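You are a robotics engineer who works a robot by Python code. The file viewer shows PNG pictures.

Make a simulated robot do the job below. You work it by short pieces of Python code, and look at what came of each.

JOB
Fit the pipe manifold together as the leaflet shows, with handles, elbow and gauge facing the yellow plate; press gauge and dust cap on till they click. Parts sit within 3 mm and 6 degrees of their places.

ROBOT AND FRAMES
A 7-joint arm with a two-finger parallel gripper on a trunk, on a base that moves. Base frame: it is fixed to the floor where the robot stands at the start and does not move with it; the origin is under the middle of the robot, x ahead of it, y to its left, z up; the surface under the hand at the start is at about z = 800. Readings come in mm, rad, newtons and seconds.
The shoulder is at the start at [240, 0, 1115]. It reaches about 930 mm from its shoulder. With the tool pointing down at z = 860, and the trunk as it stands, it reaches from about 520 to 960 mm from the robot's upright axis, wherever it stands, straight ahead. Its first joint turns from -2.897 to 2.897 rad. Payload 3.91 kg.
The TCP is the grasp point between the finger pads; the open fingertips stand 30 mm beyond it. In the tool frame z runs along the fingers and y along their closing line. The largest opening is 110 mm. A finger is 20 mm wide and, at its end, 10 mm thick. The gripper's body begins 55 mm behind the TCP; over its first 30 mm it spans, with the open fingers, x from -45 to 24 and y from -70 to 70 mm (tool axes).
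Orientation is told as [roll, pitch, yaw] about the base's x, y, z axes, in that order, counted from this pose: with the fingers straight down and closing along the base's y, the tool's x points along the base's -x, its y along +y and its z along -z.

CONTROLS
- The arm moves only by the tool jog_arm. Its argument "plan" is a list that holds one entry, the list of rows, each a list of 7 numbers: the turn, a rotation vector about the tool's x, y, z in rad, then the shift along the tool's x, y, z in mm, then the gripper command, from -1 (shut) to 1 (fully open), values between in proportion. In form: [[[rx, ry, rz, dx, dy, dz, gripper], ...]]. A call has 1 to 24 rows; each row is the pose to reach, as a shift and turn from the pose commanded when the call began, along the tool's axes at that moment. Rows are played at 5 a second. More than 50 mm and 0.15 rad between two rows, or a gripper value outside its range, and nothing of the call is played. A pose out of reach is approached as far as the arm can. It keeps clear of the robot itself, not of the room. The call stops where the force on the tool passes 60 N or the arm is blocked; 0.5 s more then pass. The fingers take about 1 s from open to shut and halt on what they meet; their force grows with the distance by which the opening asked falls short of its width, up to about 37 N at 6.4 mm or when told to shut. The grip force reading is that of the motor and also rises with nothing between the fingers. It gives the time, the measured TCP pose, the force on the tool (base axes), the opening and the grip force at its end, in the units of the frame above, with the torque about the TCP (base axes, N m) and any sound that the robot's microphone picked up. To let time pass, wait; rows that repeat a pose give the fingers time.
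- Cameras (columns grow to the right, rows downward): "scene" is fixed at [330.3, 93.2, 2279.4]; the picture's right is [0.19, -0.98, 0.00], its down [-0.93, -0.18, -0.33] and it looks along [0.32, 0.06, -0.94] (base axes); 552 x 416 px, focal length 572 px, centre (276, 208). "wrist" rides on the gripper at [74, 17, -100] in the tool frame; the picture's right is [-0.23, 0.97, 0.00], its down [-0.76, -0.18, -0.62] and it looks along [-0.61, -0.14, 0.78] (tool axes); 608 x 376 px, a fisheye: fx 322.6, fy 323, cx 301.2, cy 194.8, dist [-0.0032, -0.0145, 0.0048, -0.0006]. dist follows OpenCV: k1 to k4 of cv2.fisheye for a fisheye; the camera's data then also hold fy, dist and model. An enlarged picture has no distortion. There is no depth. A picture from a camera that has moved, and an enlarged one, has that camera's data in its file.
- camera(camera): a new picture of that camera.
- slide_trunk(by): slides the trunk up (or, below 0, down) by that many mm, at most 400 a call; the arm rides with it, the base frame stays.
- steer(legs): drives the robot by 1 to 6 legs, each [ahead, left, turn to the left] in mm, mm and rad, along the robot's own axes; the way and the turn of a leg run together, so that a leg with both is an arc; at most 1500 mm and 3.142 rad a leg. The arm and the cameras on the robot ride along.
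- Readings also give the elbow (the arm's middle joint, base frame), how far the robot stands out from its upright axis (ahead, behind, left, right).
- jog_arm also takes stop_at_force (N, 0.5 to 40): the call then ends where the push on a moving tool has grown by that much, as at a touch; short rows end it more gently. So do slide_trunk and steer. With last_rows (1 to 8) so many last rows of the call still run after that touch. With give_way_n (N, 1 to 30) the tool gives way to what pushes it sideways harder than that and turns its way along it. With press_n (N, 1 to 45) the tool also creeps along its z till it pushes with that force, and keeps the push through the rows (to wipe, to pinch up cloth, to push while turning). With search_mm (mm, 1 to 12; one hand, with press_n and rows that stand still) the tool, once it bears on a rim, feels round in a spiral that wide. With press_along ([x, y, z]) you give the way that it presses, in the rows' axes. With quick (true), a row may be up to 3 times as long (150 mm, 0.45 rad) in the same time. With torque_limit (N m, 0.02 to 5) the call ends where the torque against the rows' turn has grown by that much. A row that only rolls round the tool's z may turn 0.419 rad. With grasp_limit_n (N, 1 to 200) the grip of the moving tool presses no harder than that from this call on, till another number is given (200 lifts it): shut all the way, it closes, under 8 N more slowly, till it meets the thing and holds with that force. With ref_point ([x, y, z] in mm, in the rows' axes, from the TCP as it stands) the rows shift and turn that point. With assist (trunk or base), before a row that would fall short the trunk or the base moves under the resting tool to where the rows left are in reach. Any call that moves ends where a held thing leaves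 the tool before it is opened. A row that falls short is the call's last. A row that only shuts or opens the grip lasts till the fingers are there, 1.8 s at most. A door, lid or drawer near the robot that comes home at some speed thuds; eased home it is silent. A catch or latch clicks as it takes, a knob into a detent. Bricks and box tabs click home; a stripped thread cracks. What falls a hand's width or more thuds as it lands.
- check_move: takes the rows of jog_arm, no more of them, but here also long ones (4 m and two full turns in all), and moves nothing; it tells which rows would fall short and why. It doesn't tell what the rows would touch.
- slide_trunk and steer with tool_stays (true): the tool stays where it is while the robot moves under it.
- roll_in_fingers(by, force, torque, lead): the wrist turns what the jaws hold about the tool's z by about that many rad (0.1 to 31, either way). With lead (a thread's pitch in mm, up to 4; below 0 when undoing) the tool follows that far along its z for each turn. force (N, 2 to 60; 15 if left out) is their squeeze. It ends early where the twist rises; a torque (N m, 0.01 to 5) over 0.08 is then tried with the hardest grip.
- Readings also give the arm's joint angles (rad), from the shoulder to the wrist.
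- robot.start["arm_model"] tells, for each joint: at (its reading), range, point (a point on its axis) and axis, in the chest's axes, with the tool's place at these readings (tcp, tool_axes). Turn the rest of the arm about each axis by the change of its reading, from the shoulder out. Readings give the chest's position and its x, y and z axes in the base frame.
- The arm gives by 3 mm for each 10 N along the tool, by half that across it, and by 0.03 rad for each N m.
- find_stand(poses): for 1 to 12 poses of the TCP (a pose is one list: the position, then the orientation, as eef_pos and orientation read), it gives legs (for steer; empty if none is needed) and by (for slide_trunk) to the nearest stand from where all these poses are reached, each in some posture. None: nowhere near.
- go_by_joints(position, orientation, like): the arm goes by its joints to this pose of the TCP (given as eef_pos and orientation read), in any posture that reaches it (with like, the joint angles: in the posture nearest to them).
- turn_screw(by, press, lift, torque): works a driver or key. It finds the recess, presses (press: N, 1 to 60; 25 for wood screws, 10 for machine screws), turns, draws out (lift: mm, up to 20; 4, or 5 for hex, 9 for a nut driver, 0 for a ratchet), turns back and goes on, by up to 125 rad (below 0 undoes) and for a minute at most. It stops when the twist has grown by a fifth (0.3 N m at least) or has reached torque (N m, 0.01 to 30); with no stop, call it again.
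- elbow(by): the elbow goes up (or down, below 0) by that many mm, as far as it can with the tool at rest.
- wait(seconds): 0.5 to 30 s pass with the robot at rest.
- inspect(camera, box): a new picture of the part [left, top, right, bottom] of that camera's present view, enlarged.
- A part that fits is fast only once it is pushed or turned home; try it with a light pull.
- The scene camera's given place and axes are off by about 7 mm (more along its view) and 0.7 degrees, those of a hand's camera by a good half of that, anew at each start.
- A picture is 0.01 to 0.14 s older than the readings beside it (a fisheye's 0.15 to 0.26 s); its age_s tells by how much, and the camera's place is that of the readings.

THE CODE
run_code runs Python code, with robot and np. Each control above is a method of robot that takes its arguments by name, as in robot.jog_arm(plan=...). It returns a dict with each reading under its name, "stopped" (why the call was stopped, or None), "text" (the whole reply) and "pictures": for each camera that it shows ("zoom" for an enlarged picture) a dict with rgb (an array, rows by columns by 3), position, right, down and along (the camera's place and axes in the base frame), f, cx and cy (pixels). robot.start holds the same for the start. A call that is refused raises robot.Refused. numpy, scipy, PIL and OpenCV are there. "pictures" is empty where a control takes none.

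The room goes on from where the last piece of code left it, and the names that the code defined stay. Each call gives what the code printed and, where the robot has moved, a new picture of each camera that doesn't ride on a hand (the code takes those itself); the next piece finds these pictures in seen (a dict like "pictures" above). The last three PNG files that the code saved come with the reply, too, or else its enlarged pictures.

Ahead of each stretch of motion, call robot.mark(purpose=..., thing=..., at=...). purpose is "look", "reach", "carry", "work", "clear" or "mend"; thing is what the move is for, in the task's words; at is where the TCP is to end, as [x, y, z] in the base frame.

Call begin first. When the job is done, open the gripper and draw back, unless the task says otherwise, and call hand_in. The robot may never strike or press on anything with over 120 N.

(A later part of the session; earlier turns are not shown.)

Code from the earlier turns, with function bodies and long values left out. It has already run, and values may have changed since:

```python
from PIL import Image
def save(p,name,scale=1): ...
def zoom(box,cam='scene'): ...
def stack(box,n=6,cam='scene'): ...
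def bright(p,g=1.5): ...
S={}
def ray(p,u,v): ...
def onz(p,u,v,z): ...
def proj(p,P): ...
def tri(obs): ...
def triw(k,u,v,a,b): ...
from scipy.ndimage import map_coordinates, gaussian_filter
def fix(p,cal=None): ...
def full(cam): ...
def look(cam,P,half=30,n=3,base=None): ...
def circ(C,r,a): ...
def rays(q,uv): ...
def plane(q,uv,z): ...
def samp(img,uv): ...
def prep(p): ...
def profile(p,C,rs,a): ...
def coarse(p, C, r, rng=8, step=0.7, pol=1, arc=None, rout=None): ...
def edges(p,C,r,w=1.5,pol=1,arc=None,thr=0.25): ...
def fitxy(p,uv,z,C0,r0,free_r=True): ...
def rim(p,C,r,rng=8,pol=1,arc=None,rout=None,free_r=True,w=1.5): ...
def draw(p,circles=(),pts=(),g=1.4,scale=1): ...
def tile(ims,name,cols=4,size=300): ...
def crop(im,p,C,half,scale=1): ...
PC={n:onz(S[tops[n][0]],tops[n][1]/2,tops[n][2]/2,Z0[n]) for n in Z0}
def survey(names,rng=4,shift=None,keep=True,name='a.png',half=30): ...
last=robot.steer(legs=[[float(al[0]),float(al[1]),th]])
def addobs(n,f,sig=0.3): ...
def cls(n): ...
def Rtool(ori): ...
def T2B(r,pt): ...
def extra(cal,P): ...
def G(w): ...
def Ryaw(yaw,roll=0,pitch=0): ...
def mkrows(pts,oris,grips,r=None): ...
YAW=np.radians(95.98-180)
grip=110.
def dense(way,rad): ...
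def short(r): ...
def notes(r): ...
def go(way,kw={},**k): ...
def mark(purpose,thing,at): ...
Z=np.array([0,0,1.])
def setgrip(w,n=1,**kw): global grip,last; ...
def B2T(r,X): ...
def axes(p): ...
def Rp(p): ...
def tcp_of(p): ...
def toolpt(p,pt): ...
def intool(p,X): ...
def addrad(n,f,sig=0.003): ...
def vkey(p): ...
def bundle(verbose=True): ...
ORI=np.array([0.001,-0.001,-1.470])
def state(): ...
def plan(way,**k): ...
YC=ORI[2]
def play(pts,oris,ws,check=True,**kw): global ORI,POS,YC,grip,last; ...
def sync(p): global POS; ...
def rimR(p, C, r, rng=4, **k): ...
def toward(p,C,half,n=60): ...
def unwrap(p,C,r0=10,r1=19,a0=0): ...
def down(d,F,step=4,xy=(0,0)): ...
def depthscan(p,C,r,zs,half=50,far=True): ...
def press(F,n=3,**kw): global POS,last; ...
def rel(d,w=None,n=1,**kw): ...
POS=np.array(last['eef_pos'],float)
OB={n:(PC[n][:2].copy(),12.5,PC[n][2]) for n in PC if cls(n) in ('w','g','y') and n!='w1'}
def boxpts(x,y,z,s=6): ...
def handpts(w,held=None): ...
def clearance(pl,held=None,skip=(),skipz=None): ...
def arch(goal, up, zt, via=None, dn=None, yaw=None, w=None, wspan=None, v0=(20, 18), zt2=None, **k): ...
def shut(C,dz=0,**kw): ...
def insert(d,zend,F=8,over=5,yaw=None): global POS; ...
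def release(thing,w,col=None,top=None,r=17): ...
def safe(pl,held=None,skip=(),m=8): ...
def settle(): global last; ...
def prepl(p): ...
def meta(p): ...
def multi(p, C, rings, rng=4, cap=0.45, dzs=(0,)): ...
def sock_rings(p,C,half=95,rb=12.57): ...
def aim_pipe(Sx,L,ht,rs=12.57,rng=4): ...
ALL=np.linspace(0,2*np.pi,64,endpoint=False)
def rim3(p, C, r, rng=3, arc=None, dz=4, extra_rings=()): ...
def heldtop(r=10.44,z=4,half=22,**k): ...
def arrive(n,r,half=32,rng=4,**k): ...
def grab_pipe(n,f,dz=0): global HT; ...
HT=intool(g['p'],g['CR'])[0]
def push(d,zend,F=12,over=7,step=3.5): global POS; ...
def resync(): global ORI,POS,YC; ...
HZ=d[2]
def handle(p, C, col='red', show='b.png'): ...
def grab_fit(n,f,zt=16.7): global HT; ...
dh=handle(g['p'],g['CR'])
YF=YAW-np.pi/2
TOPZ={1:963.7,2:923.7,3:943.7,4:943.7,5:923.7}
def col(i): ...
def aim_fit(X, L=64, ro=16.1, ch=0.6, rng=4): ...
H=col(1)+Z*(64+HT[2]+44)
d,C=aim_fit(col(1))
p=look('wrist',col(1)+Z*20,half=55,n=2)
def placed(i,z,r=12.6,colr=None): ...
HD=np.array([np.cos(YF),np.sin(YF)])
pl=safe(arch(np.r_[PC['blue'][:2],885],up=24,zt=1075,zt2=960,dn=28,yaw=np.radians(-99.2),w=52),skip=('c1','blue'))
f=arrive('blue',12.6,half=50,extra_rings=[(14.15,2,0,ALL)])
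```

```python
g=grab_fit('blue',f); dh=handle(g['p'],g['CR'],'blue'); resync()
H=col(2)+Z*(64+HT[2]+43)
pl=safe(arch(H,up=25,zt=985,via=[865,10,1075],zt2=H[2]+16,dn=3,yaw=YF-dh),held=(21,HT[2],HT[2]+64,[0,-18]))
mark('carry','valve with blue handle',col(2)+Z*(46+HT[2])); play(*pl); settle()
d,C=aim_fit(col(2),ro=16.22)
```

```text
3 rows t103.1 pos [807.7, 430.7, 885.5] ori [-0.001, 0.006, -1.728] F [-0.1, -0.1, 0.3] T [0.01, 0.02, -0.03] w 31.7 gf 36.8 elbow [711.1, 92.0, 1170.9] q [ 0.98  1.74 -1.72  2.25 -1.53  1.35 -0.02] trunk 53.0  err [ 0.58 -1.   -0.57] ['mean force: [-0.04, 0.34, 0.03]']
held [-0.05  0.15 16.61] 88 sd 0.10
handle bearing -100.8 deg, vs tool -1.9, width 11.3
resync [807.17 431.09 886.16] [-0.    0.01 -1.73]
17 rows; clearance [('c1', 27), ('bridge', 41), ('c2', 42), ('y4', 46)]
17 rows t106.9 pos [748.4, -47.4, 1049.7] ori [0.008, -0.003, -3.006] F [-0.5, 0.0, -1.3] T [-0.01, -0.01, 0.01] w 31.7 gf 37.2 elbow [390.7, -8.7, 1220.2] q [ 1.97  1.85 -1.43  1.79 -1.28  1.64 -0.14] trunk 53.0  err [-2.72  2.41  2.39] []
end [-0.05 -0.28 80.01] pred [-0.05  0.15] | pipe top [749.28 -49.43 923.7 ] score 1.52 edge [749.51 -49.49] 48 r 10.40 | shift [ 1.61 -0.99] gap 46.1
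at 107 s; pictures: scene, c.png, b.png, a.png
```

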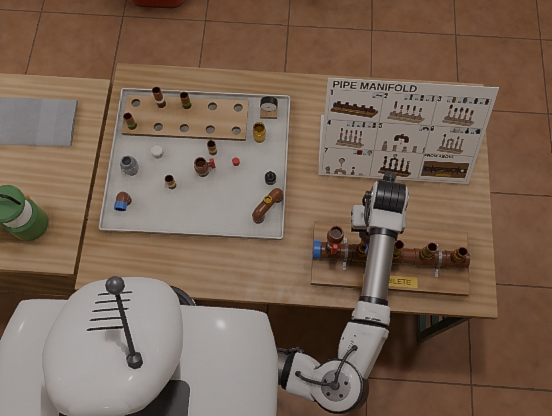

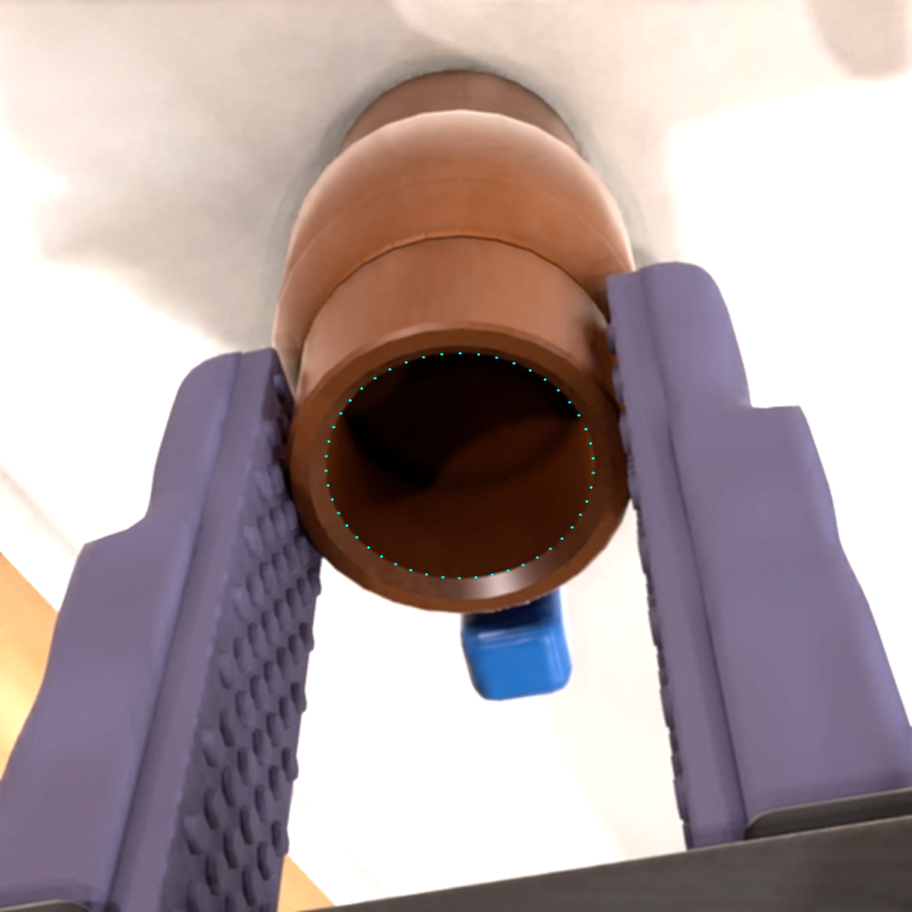

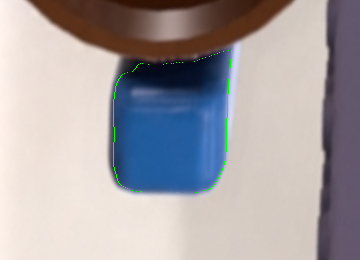

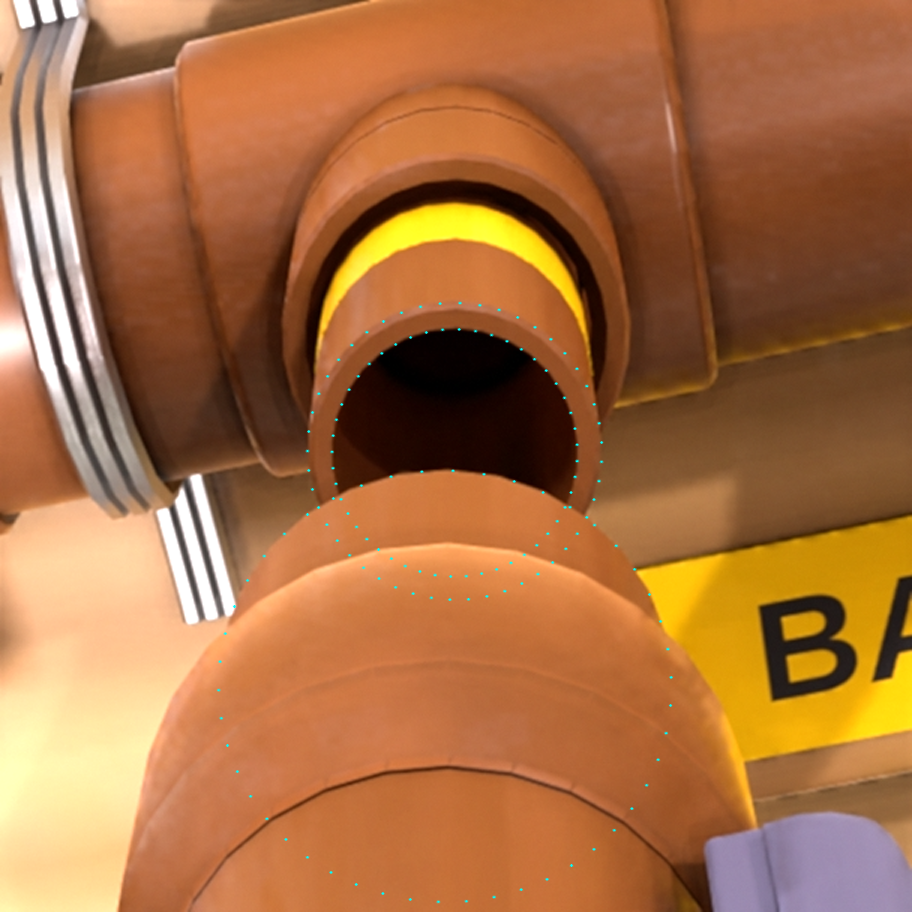

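```python
def blend(g=0.5):
    global ORI
    ORI=ORI.copy(); ORI[:2]+=g*(np.array(last['orientation'][:2])-ORI[:2])
def resync(g=0.5):
    global POS,YC
    POS=(tcp_of(full('wrist'))+np.array(last['eef_pos']))/2; blend(g)
    y=last['orientation'][2]; y+=2*np.pi*np.round((YC-y)/(2*np.pi)); ORI[2]+=g*(y-ORI[2]); YC=ORI[2]
blend()
e=insert(d,TOPZ[2]+46+HT[2],F=10,over=7); assert abs(e)<2
release('valve with blue handle',52,'c2',972,r=21); TOPZ[2]+=46; OB['h2']=(PC['s2'][:2]+32*HD,8,960)
placed(2,TOPZ[2],colr='blue'); resync()
pl=safe(arch(np.r_[PC['union'][:2],885],up=24,zt=1050,via=[850,70,1055],zt2=965,dn=28,yaw=YAW,w=52),skip=('c2','union'))
mark('reach','grey union',np.r_[PC['union'][:2],885]); play(*pl); settle()
f=arrive('union',12.6,half=50,extra_rings=[(14.15,2,0,ALL)])
```

```text
15 rows t111.1 pos [748.4, -48.5, 986.0] ori [0.009, -0.001, -3.006] F [0.6, -0.7, 1.6] T [0.01, -0.03, -0.01] w 31.7 gf 37.2 elbow [388.2, -17.7, 1189.5] q [ 1.96  1.77 -1.53  1.84 -1.38  1.55 -0.12] trunk 50.0 STOPPED stopped in row 15: the force on the tool changed by as much as was asked; the commanded pose now lies on the row's line, as far along as the tool got err [-1.15  0.71  6.69] ["stopped in row 15: the force on the tool changed by as much as was asked; the commanded pose now lies on the row's line, as far along as the tool got"]
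seat z 986.7, expected 986.3, diff 0.4
grip t111.9 pos [749.8, -48.1, 986.4] ori [0.009, -0.001, -3.006] F [-0.3, -0.3, 0.4] T [0.0, -0.02, 0.02] w 52.0 gf 0.1 elbow [388.2, -17.7, 1189.5] q [ 1.96  1.77 -1.53  1.84 -1.38  1.55 -0.12] trunk 50.0  ['mean force: [0.24, -0.07, 1.49]', "joints allow a turn about the tool's z of: [2.269, -2.793]"]
placed [748.89 -49.47 971.16] vs axis [-2.23  0.34  1.46] 90
handle bearing -174.3 deg, vs tool -2.2, width 11.2
21 rows; clearance [('c1', 3), ('c2', 22), ('elbow', 23), ('h2', 24)]
Traceback (most recent call last):
  File "code57", line 13, in <module>
    pl=safe(arch(np.r_[PC['union'][:2],885],up=24,zt=1050,via=[850,70,1055],zt2=965,dn=28,yaw=YAW,w=52),skip=('c2','union'))
  File "code38", line 7, in safe
    if c[0][1]<m: raise RuntimeError('too tight')
                  ^^^^^^^^^^^^^^^^^^^^^^^^^^^^^^^
RuntimeError: too tight
at 112 s; pictures: scene, b.png
```

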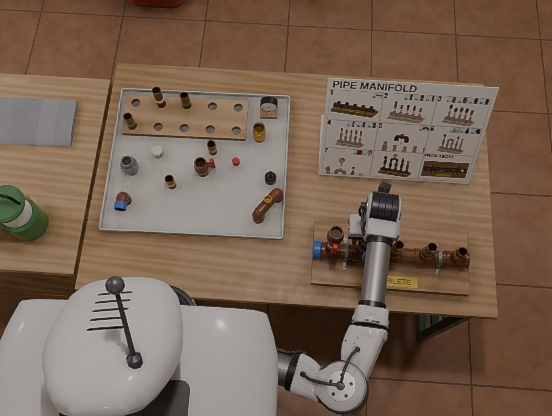

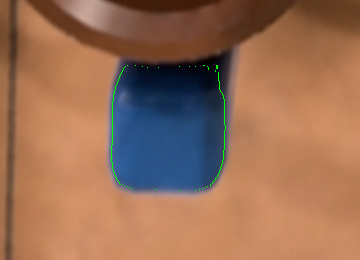

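```python
for i in range(1,6): PC['s%d'%i]=PC['s%d'%i]+np.array([-1.4,0.3,0])
pl=safe(arch(np.r_[PC['union'][:2],885],up=28,zt=1065,via=[880,10,1068],zt2=965,dn=28,yaw=YAW,w=52),skip=('c2','union'),m=15)
mark('reach','grey union',np.r_[PC['union'][:2],885]); play(*pl); settle()
f=arrive('union',12.6,half=50,extra_rings=[(14.15,2,0,ALL)])
```

```text
22 rows; clearance [('c1', 11), ('elbow', 23), ('h2', 24), ('union', 27)]
Traceback (most recent call last):
  File "code58", line 3, in <module>
    pl=safe(arch(np.r_[PC['union'][:2],885],up=28,zt=1065,via=[880,10,1068],zt2=965,dn=28,yaw=YAW,w=52),skip=('c2','union'),m=15)
  File "code38", line 7, in safe
    if c[0][1]<m: raise RuntimeError('too tight')
                  ^^^^^^^^^^^^^^^^^^^^^^^^^^^^^^^
RuntimeError: too tight
at 112 s; pictures: none, as the robot has not moved
```

```python
pl=safe(arch(np.r_[PC['union'][:2],885],up=45,zt=1072,via=[870,30,1072],zt2=965,dn=28,yaw=YAW,w=52),skip=('c2','union'),m=13)
mark('reach','grey union',np.r_[PC['union'][:2],885]); play(*pl); settle()
f=arrive('union',12.6,half=50,extra_rings=[(14.15,2,0,ALL)])
```

```text
22 rows; clearance [('c1', 12), ('elbow', 23), ('h2', 24), ('union', 27)]
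Traceback (most recent call last):
  File "code59", line 2, in <module>
    pl=safe(arch(np.r_[PC['union'][:2],885],up=45,zt=1072,via=[870,30,1072],zt2=965,dn=28,yaw=YAW,w=52),skip=('c2','union'),m=13)
  File "code38", line 7, in safe
    if c[0][1]<m: raise RuntimeError('too tight')
                  ^^^^^^^^^^^^^^^^^^^^^^^^^^^^^^^
RuntimeError: too tight
at 112 s; pictures: none, as the robot has not moved
```

```python
print(clearance((np.array([POS+Z]),[ORI],np.array([grip])),skip=('c2',)))
for i in range(1,6): OB['c%d'%i]=(PC['s%d'%i][:2].copy(),)+OB['c%d'%i][1:]
pl=safe(arch(np.r_[PC['union'][:2],885],up=45,zt=1072,via=[870,30,1072],zt2=965,dn=28,yaw=YAW,w=52),skip=('c2','union'),m=11)
mark('reach','grey union',np.r_[PC['union'][:2],885]); play(*pl); settle()
f=arrive('union',12.6,half=50,extra_rings=[(14.15,2,0,ALL)])
```

```text
[('c1', 12), ('h2', 24), ('h1', 30), ('c3', 31)]
22 rows; clearance [('c1', 12), ('elbow', 23), ('h2', 24), ('union', 27)]
22 rows t116.7 pos [887.2, 611.9, 883.6] ori [-0.003, 0.004, -1.471] F [0.2, -0.7, -0.4] T [0.0, 0.02, -0.02] w 52.0 gf 0.1 elbow [799.2, 267.9, 1148.2] q [ 0.42  1.68 -1.74  1.72 -1.48  1.39 -0.25] trunk 50.0  err [ 2.76 -0.39 -1.4 ] []
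union byz [-0.22 -4.88 18.26] byR [ 1.41 -4.37 15.7 ] n 89 sd 0.08 vs map [-1.72  0.37  2.57]
at 117 s; pictures: scene, c.png
```

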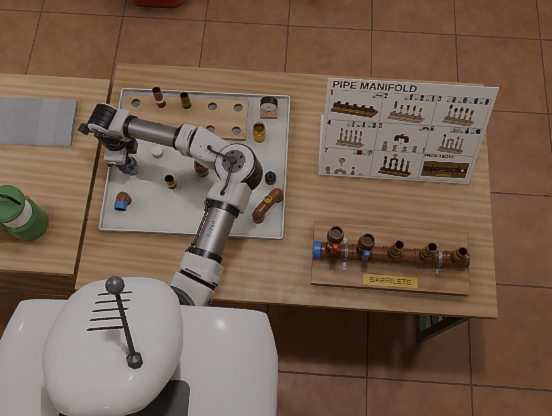

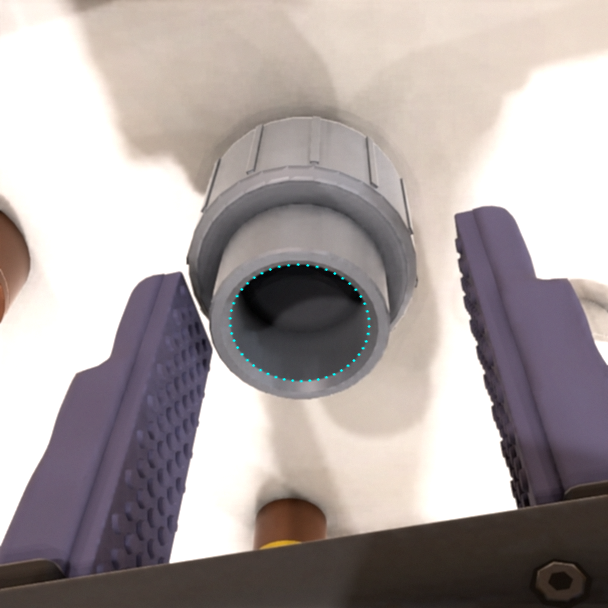

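```python
def outer_r(p,C):
    a=toward(p,C,55,40)+np.pi; rs=np.arange(15,17.5,0.02); I,_=profile(p,C+Z*1.7,rs,a)
    Gd=np.linalg.norm(gaussian_filter(np.gradient(I,axis=1),(0,3,0)),axis=-1); return float(np.median(rs[np.argmax(Gd,1)]))
gb=g; print('blue outer',outer_r(gb['p'],gb['CR']))
o=fix(f['p'])['position']
for r_ in (12.6,12.7,12.8):
    C=o+(f['CR']-o)*r_/12.6; print(r_,intool(f['p'],C)[0],outer_r(f['p'],C))
def shut(C,dz=0,**kw):
    t=np.r_[C[:2],POS[2]+dz]; w0=grip; e=np.linalg.norm(t-POS)
    if e<0.7: return setgrip(0,**kw)
    ws=[w0,0,0] if e<3 else [w0,w0,0,0]
    return play([t]*len(ws),[ORI]*len(ws),ws,check=False,**kw)
```

```text
blue outer 15.719999999999985
12.6 [ 1.41 -4.37 15.7 ] 15.719999999999985
12.7 [ 0.82 -4.55 16.63] 15.839999999999982
12.8 [ 0.23 -4.74 17.56] 15.979999999999979
at 117 s; pictures: none, as the robot has not moved
```

```python
g=grab_fit('union',f); resync(0.3)
print('nut edge',[ (z,[round(x,2) for x in (lambda C,s:(*intool(g['p'],C)[0][:2],s))(*multi(g['p'],g['CR']+Z*z,[(r_,0,0,toward(g['p'],g['CR'],60,48))],1.5))]) for z,r_ in ((-46,23),(-45,23))])
H=col(3)+Z*(64+HT[2]+50)
pl=safe(arch(H,up=25,zt=1000,via=[875,-30,1095],zt2=H[2]+16,dn=3,yaw=YAW),held=(24,HT[2],HT[2]+64),m=15)
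mark('carry','grey union',col(3)+Z*(46+HT[2])); play(*pl); settle()
d,C=aim_fit(col(3),L=46,ro=23,ch=0)
```

```text
4 rows t118.9 pos [884.6, 612.9, 886.7] ori [0.0, 0.003, -1.472] F [-0.7, 0.3, 0.8] T [0.04, 0.0, -0.02] w 31.1 gf 37.2 elbow [795.6, 267.3, 1151.2] q [ 0.42  1.68 -1.74  1.73 -1.48  1.39 -0.24] trunk 50.0  err [ 1.88  0.24 -0.86] ['mean force: [-0.07, -0.16, 0.11]']
held [ 0.63  0.16 16.49] 81 sd 0.06
nut edge [(-46, [np.float64(-0.31), np.float64(-0.21), 0.48]), (-45, [np.float64(0.0), np.float64(-0.24), 0.48])]
22 rows; clearance [('elbow', 33), ('c2', 41), ('wcap', 46), ('c3', 50)]
22 rows t123.8 pos [754.4, -128.5, 1073.9] ori [0.0, 0.003, -1.47] F [0.5, 0.3, -0.7] T [0.0, 0.0, 0.0] w 31.1 gf 36.4 elbow [420.4, -15.2, 1206.3] q [ 1.88  1.81 -1.41  1.48 -1.34  1.75 -1.9 ] trunk 50.0  err [-4.01  0.42 -0.29] []
end [-0.23 -0.29 62.48] pred [0.63 0.16] | pipe top [ 757.53 -127.4   943.7 ] score 1.39 edge [ 757.69 -127.57] 48 r 10.43 | shift [4.34 0.04] gap 68.7
at 124 s; pictures: scene, c.png, a.png
```

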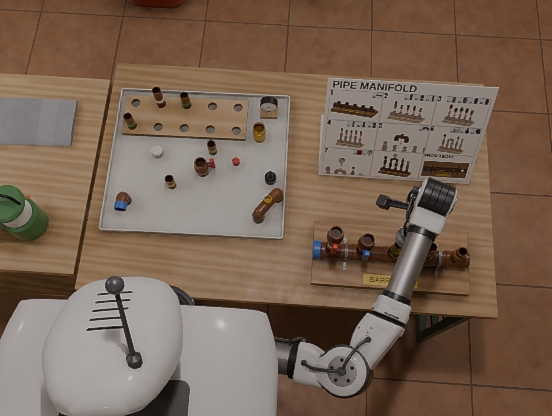

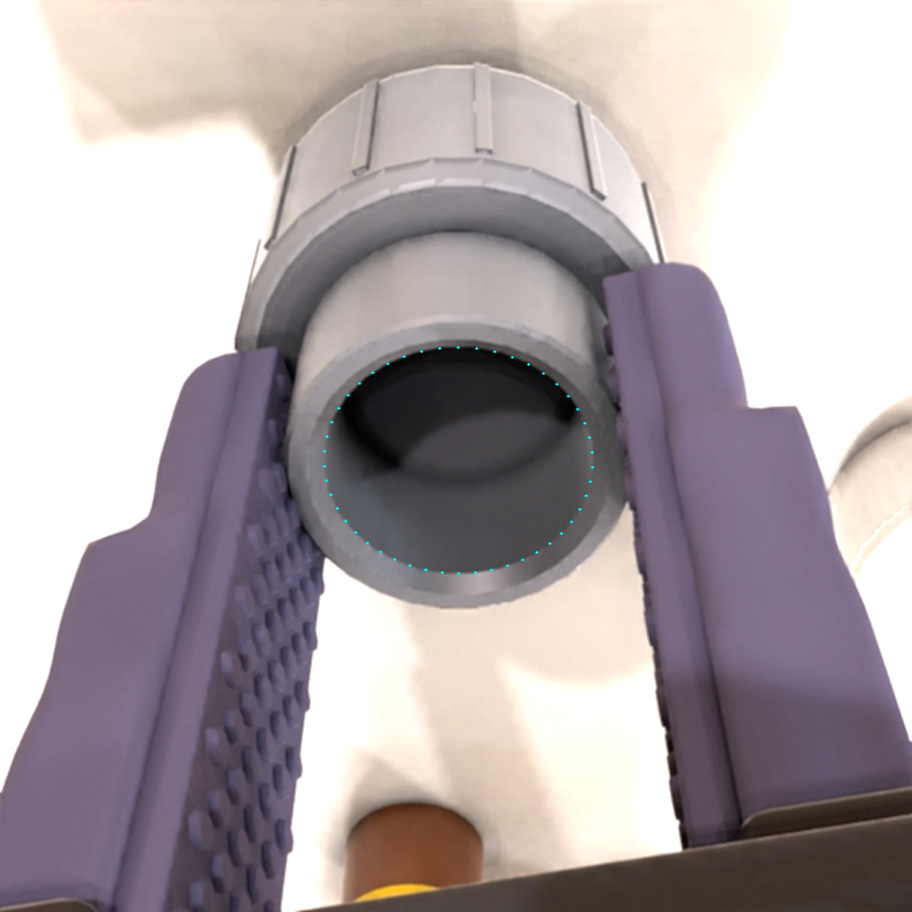

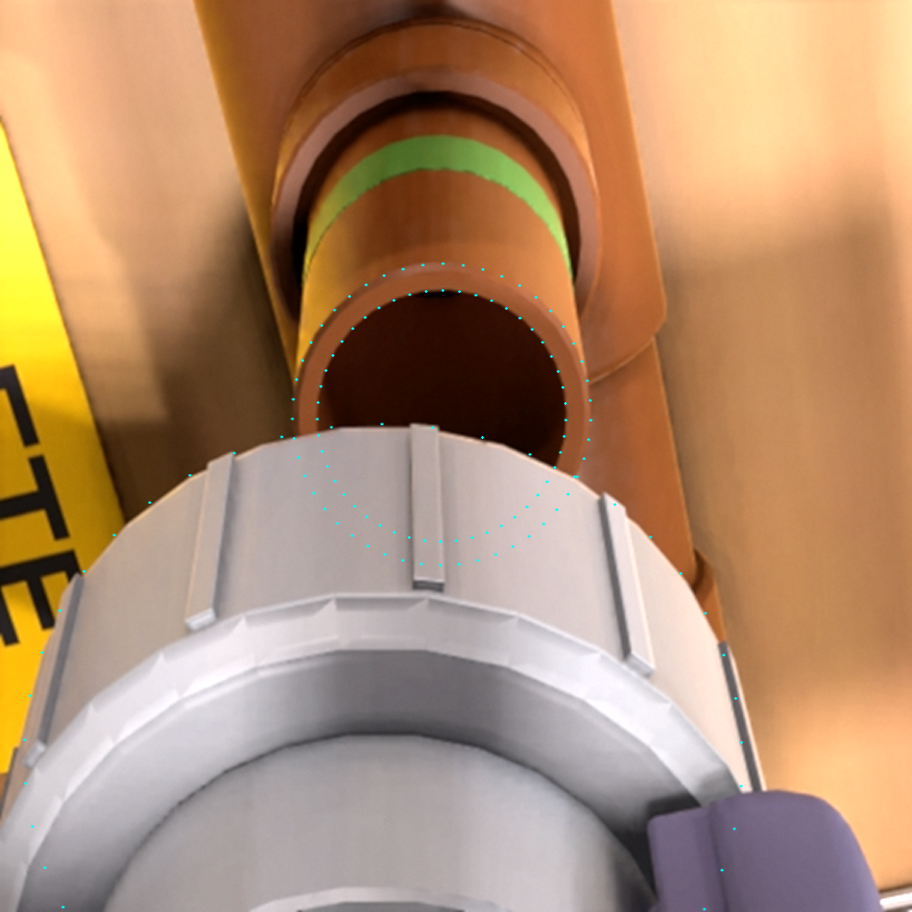

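```python
def resync(g=0.5,gy=0.9):
    global POS,YC
    POS=(tcp_of(full('wrist'))+np.array(last['eef_pos']))/2; blend(g)
    y=last['orientation'][2]; y+=2*np.pi*np.round((YC-y)/(2*np.pi)); ORI[2]+=gy*(y-ORI[2]); YC=ORI[2]
blend(0.7)
e=insert([4.28,-0.63],TOPZ[3]+46+HT[2],F=10,over=7); assert abs(e)<2.5
release('grey union',52,'c3',992,r=24); TOPZ[3]+=46
placed(3,TOPZ[3]); resync()
pl=safe(arch(np.r_[PC['redB'][:2],885],up=26,zt=1070,via=[870,-10,1075],zt2=960,dn=28,yaw=np.radians(-59.4),w=52),skip=('c3','redB'),m=12)
mark('reach','valve with red handle',np.r_[PC['redB'][:2],885]); play(*pl); settle()
f=arrive('redB',12.6,half=50,extra_rings=[(14.15,2,0,ALL)]); handle(f['p'],f['CR'],'red')
```

```text
16 rows t128.2 pos [758.8, -128.6, 1007.1] ori [0.002, 0.003, -1.47] F [0.3, -0.3, 1.7] T [-0.01, -0.07, -0.02] w 31.1 gf 37.3 elbow [416.0, -24.6, 1175.7] q [ 1.89  1.72 -1.49  1.54 -1.42  1.66 -1.87] trunk 49.0 STOPPED stopped in row 16: the force on the tool changed by as much as was asked; the commanded pose now lies on the row's line, as far along as the tool got err [ 0.86 -0.2   7.91] ["stopped in row 16: the force on the tool changed by as much as was asked; the commanded pose now lies on the row's line, as far along as the tool got"]
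seat z 1006.9, expected 1006.2, diff 0.7
grip t129.1 pos [758.3, -129.2, 1006.0] ori [0.003, 0.003, -1.474] F [-1.0, 0.7, 0.0] T [0.01, -0.04, 0.0] w 52.6 gf 0.0 elbow [416.0, -24.6, 1175.7] q [ 1.89  1.72 -1.49  1.54 -1.42  1.66 -1.87] trunk 49.0  ['mean force: [0.06, -0.34, 0.97]', "joints allow a turn about the tool's z of: [4.014, -1.047]"]
placed [ 759.14 -129.21  991.18] vs axis [ 0.73 -0.29  1.48] 89
19 rows; clearance [('c3', 21), ('y1', 26), ('redBh', 26), ('redB', 32)]
19 rows t133.3 pos [912.4, 415.8, 883.1] ori [-0.005, -0.004, -1.03] F [0.9, 0.5, 0.5] T [-0.01, 0.02, 0.0] w 52.6 gf 0.2 elbow [729.0, 112.6, 1143.9] q [ 0.89  1.67 -1.72  1.9  -1.52  1.4  -0.99] trunk 49.0  err [-3.74  0.72 -1.9 ] []
redB byz [-1.06  1.53 14.02] byR [-0.81  1.59 13.65] n 89 sd 0.04 vs map [-0.53 -0.05  0.37]
handle bearing -59.2 deg, vs tool -0.3, width 8.1
at 134 s; pictures: scene, c.png, b.png
```

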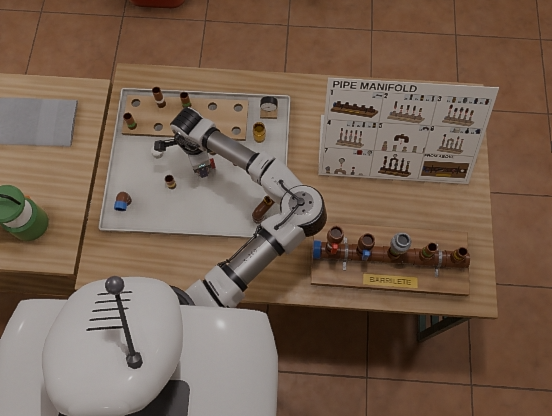

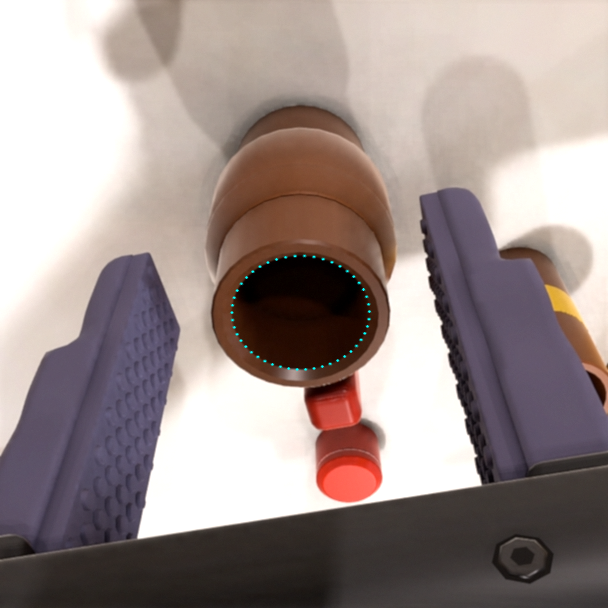

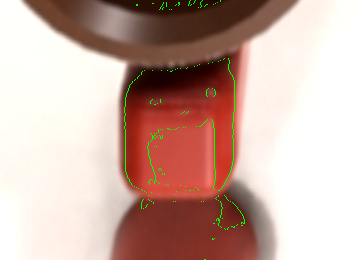

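```python
def handle(p,C,col='red',show='b.png'):
    q=fix(p); a0=np.arctan2(*(Rp(p)@[-1,0,0])[1::-1]); u=np.array([np.cos(a0),np.sin(a0),0]); v=np.array([-u[1],u[0],0])
    ii=np.arange(20,46,0.1); jj=np.arange(-12,12,0.1)
    P_=C+Z*HZ+ii[:,None,None]*u+jj[None,:,None]*v
    im=samp(np.asarray(p['rgb'],float),proj(q,P_.reshape(-1,3)).reshape(len(ii),len(jj),2))
    m=(im[...,0]>2.3*im[...,1]+5) if col=='red' else (im[...,2]>1.45*im[...,0]+3)
    rows=(ii>31)&(ii<36.5); E=np.array([(jj[r].min(),jj[r].max()) for r in m[rows] if r.sum()>10]); lo,hi=np.median(E,0)
    az=a0+np.arctan2((lo+hi)/2,33.7); vis=np.clip(im*1.6,0,255).astype(np.uint8); vis[m&~np.roll(m,1,1)|~m&np.roll(m,1,1)]=(0,255,0)
    Image.fromarray(vis).save(show); print('handle bearing %.1f deg, vs tool %.1f, width %.1f'%(np.degrees(az),np.degrees(az-a0),hi-lo)); return az-a0
blend(0.5)
g=grab_fit('redB',f); dh=handle(g['p'],g['CR'],'red'); assert abs(dh)<0.06; resync(0.2,0.6)
H=col(4)+Z*(64+HT[2]+43)
pl=safe(arch(H,up=25,zt=1000,via=[880,-90,1085],zt2=H[2]+16,dn=3,yaw=YF-dh),held=(21,HT[2],HT[2]+64,[0,-18]),m=15)
mark('carry','valve with red handle',col(4)+Z*(46+HT[2])); play(*pl); settle()
d,C=aim_fit(col(4),ro=16.22)
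```

```text
4 rows t135.5 pos [915.7, 417.0, 886.7] ori [-0.005, -0.004, -1.03] F [-0.1, -0.6, 0.1] T [0.05, -0.03, 0.01] w 31.8 gf 36.8 elbow [731.0, 109.6, 1148.1] q [ 0.89  1.68 -1.72  1.89 -1.52  1.41 -0.99] trunk 49.0  err [0.1  1.97 1.38] ['mean force: [0.05, 0.0, 0.21]']
held [ 0.02  0.1  16.67] 86 sd 0.07
handle bearing -59.3 deg, vs tool -0.4, width 10.9
20 rows; clearance [('c3', 13), ('y1', 24), ('c4', 42), ('dust', 48)]
Traceback (most recent call last):
  File "code64", line 14, in <module>
    pl=safe(arch(H,up=25,zt=1000,via=[880,-90,1085],zt2=H[2]+16,dn=3,yaw=YF-dh),held=(21,HT[2],HT[2]+64,[0,-18]),m=15)
  File "code38", line 7, in safe
    if c[0][1]<m: raise RuntimeError('too tight')
                  ^^^^^^^^^^^^^^^^^^^^^^^^^^^^^^^
RuntimeError: too tight
at 136 s; pictures: scene, c.png, b.png
```

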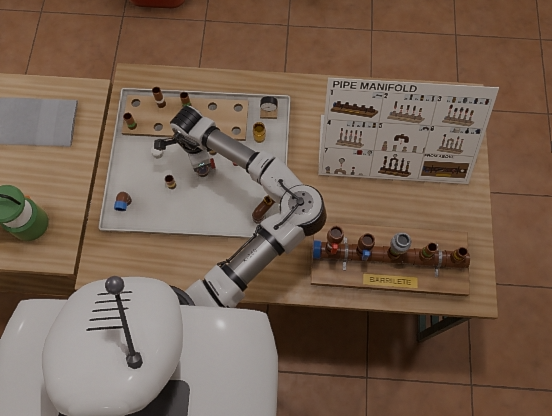

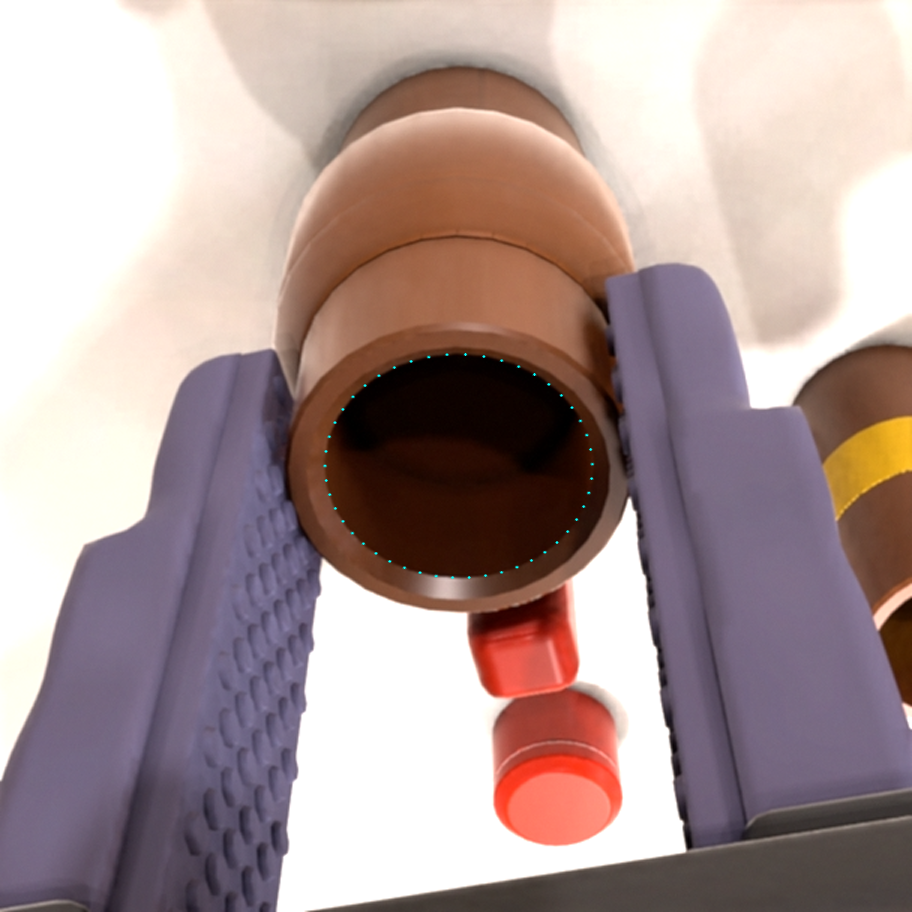

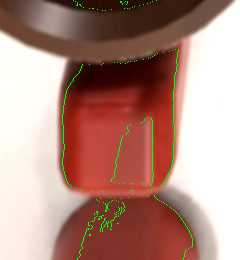

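```python
X,e=tri([(fix(g['p']),558/1.5,806/1.5),(fix(S['D']),542/2,207/2)]); print('dust top',X,e); DUST=X
pl=safe(arch(H,up=25,zt=1000,via=[890,-150,1098],zt2=H[2]+20,dn=3,yaw=YF-dh),held=(21,HT[2],HT[2]+64,[0,-18]),m=15)
mark('carry','valve with red handle',col(4)+Z*(46+HT[2])); play(*pl); settle()
d,C=aim_fit(col(4),ro=16.22)
```

```text
dust top [960.6  328.95 821.11] [0.07799817034327672, 0.07799817034345753]
20 rows; clearance [('y1', 24), ('c3', 30), ('c4', 42), ('dust', 48)]
20 rows t140.0 pos [767.1, -209.5, 1065.8] ori [-0.003, -0.005, -3.029] F [0.4, -0.9, -0.7] T [0.02, 0.02, 0.0] w 31.8 gf 37.3 elbow [469.8, -10.7, 1224.0] q [ 1.74  1.87 -1.6   1.1  -1.29  1.69 -0.6 ] trunk 49.0  err [-0.01 -1.17 -1.57] []
end [ 0.43  0.15 80.07] pred [0.02 0.1 ] | pipe top [ 765.57 -207.95  943.7 ] score 1.47 edge [ 765.79 -207.93] 48 r 10.45 | shift [-0.22  1.24] gap 42.7
at 141 s; pictures: scene, a.png
```

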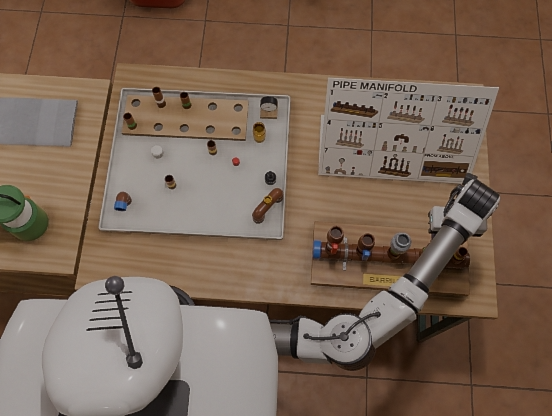

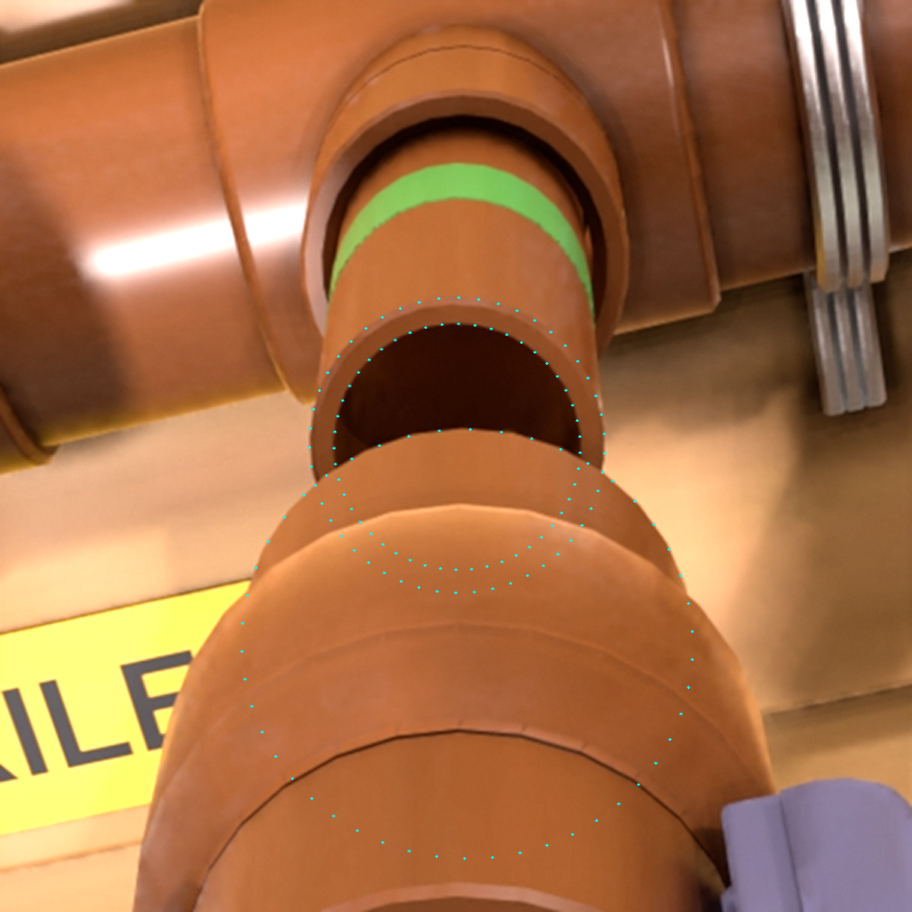

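```python
blend(0.7)
e=insert(d,TOPZ[4]+46+HT[2],F=10,over=7); assert abs(e)<2.5
release('valve with red handle',48,'c4',992,r=21); TOPZ[4]+=46; OB['h4']=(PC['s4'][:2]+32*HD,8,980)
placed(4,TOPZ[4],colr='red'); resync()
PC['brass'][2]=868.3; PC['brass'][0]+=0.7; Y2=np.radians(-110)
pl=safe(arch(np.r_[PC['brass'][:2],885],up=36,zt=1060,via=[880,-90,1060],zt2=965,dn=28,yaw=Y2,w=52,wspan=(120,60)),skip=('c4','brass'),m=11)
mark('reach','brass valve',np.r_[PC['brass'][:2],885]); play(*pl); settle()
f=arrive('brass',12.6,half=50,rng=5,extra_rings=[(14.15,2,0,ALL)]); print(outer_r(f['p'],f['CR']))
Image.fromarray(draw(f['p'],[(f['C'],f['r'])],scale=2,g=1.3)).save('c.png')
```

```text
14 rows t144.1 pos [767.3, -208.4, 1006.6] ori [0.002, -0.004, -3.028] F [0.2, 0.4, 2.7] T [0.02, 0.0, 0.01] w 31.8 gf 36.6 elbow [456.8, -20.4, 1198.7] q [ 1.77  1.79 -1.64  1.18 -1.34  1.6  -0.56] trunk 49.0 STOPPED stopped in row 14: the force on the tool changed by as much as was asked; the commanded pose now lies on the row's line, as far along as the tool got err [ 1.48 -0.25  7.23] ["stopped in row 14: the force on the tool changed by as much as was asked; the commanded pose now lies on the row's line, as far along as the tool got"]
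seat z 1007.2, expected 1006.4, diff 0.8
grip t144.9 pos [765.4, -208.7, 1006.6] ori [0.002, -0.004, -3.029] F [-0.4, 0.4, 0.3] T [-0.02, -0.03, 0.01] w 48.0 gf 0.0 elbow [458.3, -21.5, 1195.0] q [ 1.77  1.79 -1.64  1.19 -1.34  1.59 -0.56] trunk 49.0  ['mean force: [0.04, -0.11, 1.3]', "joints allow a turn about the tool's z of: [3.491, -2.443]"]
placed [ 766.04 -208.17  992.51] vs axis [-1.06  0.16  2.81] 90
handle bearing -173.8 deg, vs tool -0.5, width 11.2
19 rows; clearance [('c3', 13), ('gauge', 18), ('h4', 23), ('c4', 30)]
19 rows t149.1 pos [1051.0, 279.3, 885.6] ori [0.002, 0.0, -1.924] F [-0.3, 0.7, -1.3] T [0.01, 0.0, 0.04] w 50.9 gf 0.0 elbow [731.1, 114.8, 1139.1] q [ 0.89  1.64 -1.73  1.34 -1.47  1.43 -0.64] trunk 49.0  err [1.89 0.79 0.6 ] []
brass byz [ 0.18 -2.63 16.19] byR [ 0.97 -2.41 14.97] n 88 sd 0.07 vs map [0.16 0.83 1.22]
15.639999999999986
at 150 s; pictures: scene, b.png, c.png
```

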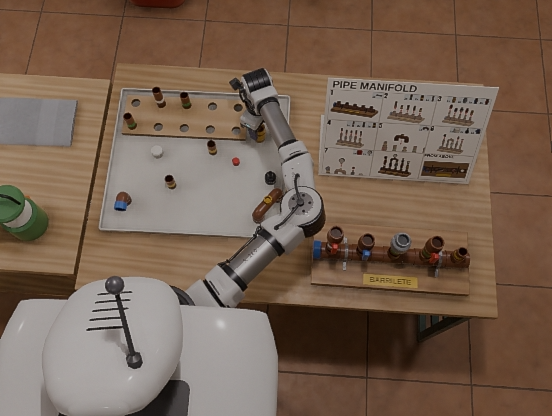

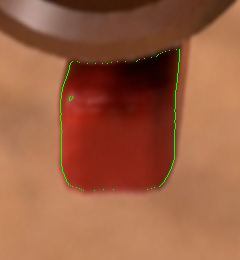

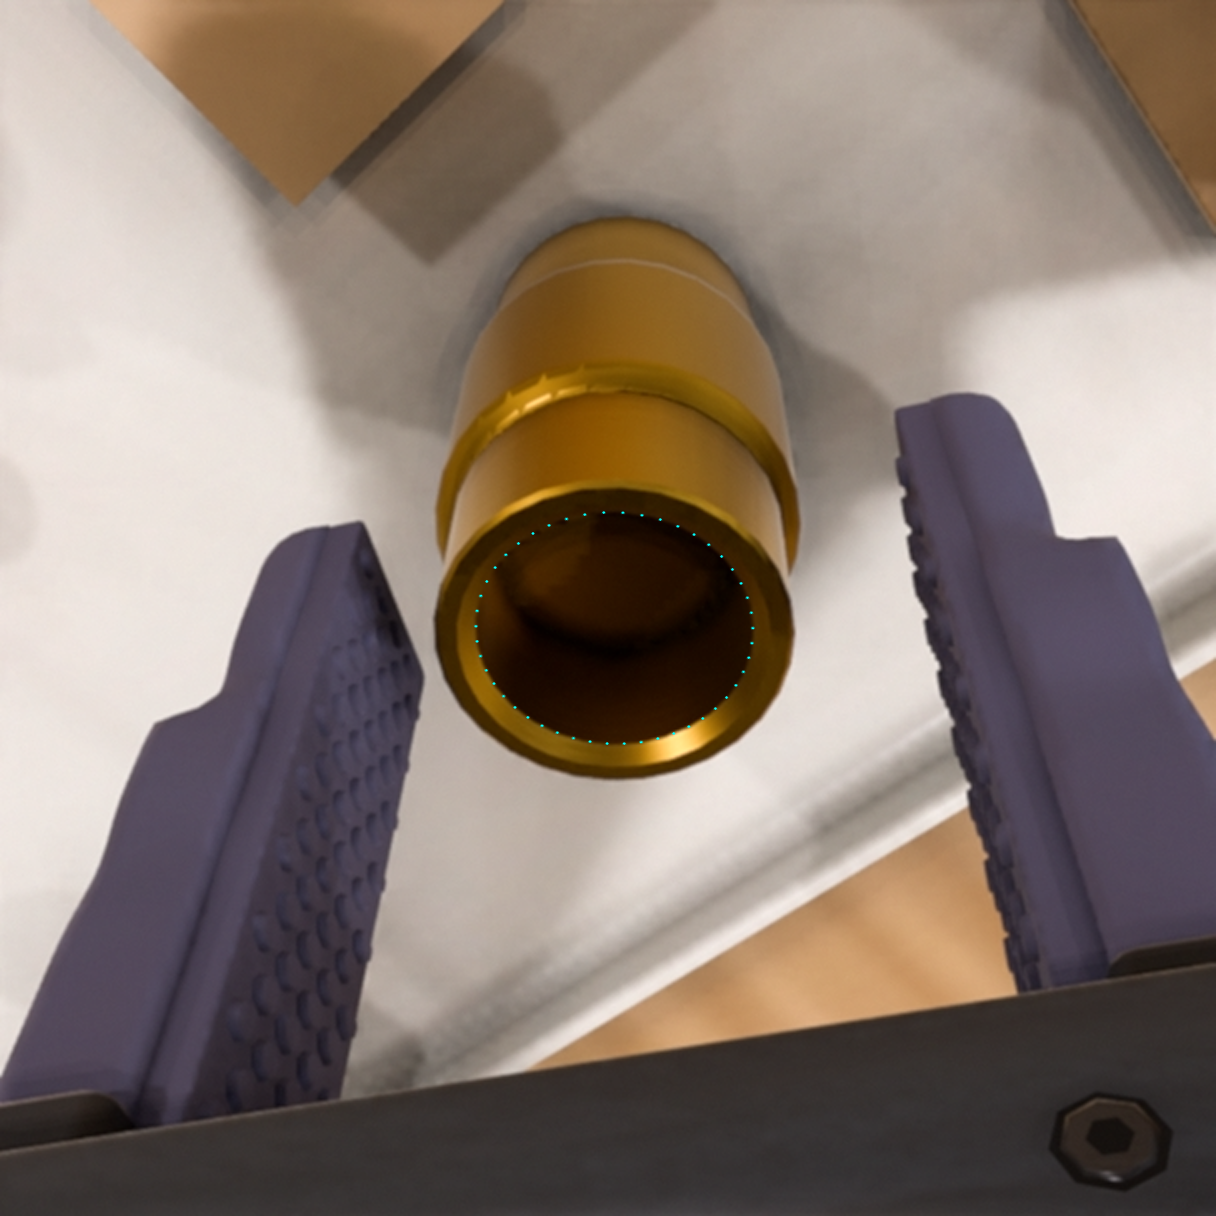

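```python
blend(0.5)
g=grab_fit('brass',f); resync(0.2,0.6)
H=col(5)+Z*(64+HT[2]+42)
pl=safe(arch(H,up=30,zt=1005,via=[895,-200,1075],zt2=H[2]+18,dn=3,yaw=Y2),held=(19,HT[2],HT[2]+64),m=15)
mark('carry','brass valve',col(5)+Z*(46+HT[2])); play(*pl); settle()
d,C=aim_fit(col(5),ro=16.22)
```

```text
4 rows t151.0 pos [1048.7, 280.0, 887.1] ori [0.002, 0.0, -1.926] F [1.2, 0.2, 0.9] T [-0.03, -0.02, 0.0] w 31.5 gf 37.3 elbow [729.5, 112.5, 1141.8] q [ 0.89  1.64 -1.73  1.35 -1.47  1.43 -0.63] trunk 49.0  err [-0.57  0.66  0.87] ['mean force: [0.21, -0.09, -0.08]']
held [ 0.04  0.2  16.85] 84 sd 0.05
19 rows; clearance [('gauge', 28), ('c4', 29), ('leaflet', 33), ('c5', 41)]
19 rows t155.3 pos [775.5, -288.9, 1044.9] ori [0.003, 0.002, -1.916] F [0.5, -0.6, -1.7] T [-0.03, 0.0, -0.03] w 31.5 gf 36.9 elbow [565.9, -1.2, 1185.5] q [ 1.45  1.77 -1.62  0.46 -1.44  1.73 -2.07] trunk 49.0  err [-0.29 -1.16 -1.65] []
end [-0.12 -0.25 80.25] pred [0.04 0.2 ] | pipe top [ 777.01 -288.62  923.7 ] score 1.38 edge [ 776.86 -288.48] 48 r 10.39 | shift [-0.09  0.75] gap 40.0
at 156 s; pictures: scene, c.png, a.png
```

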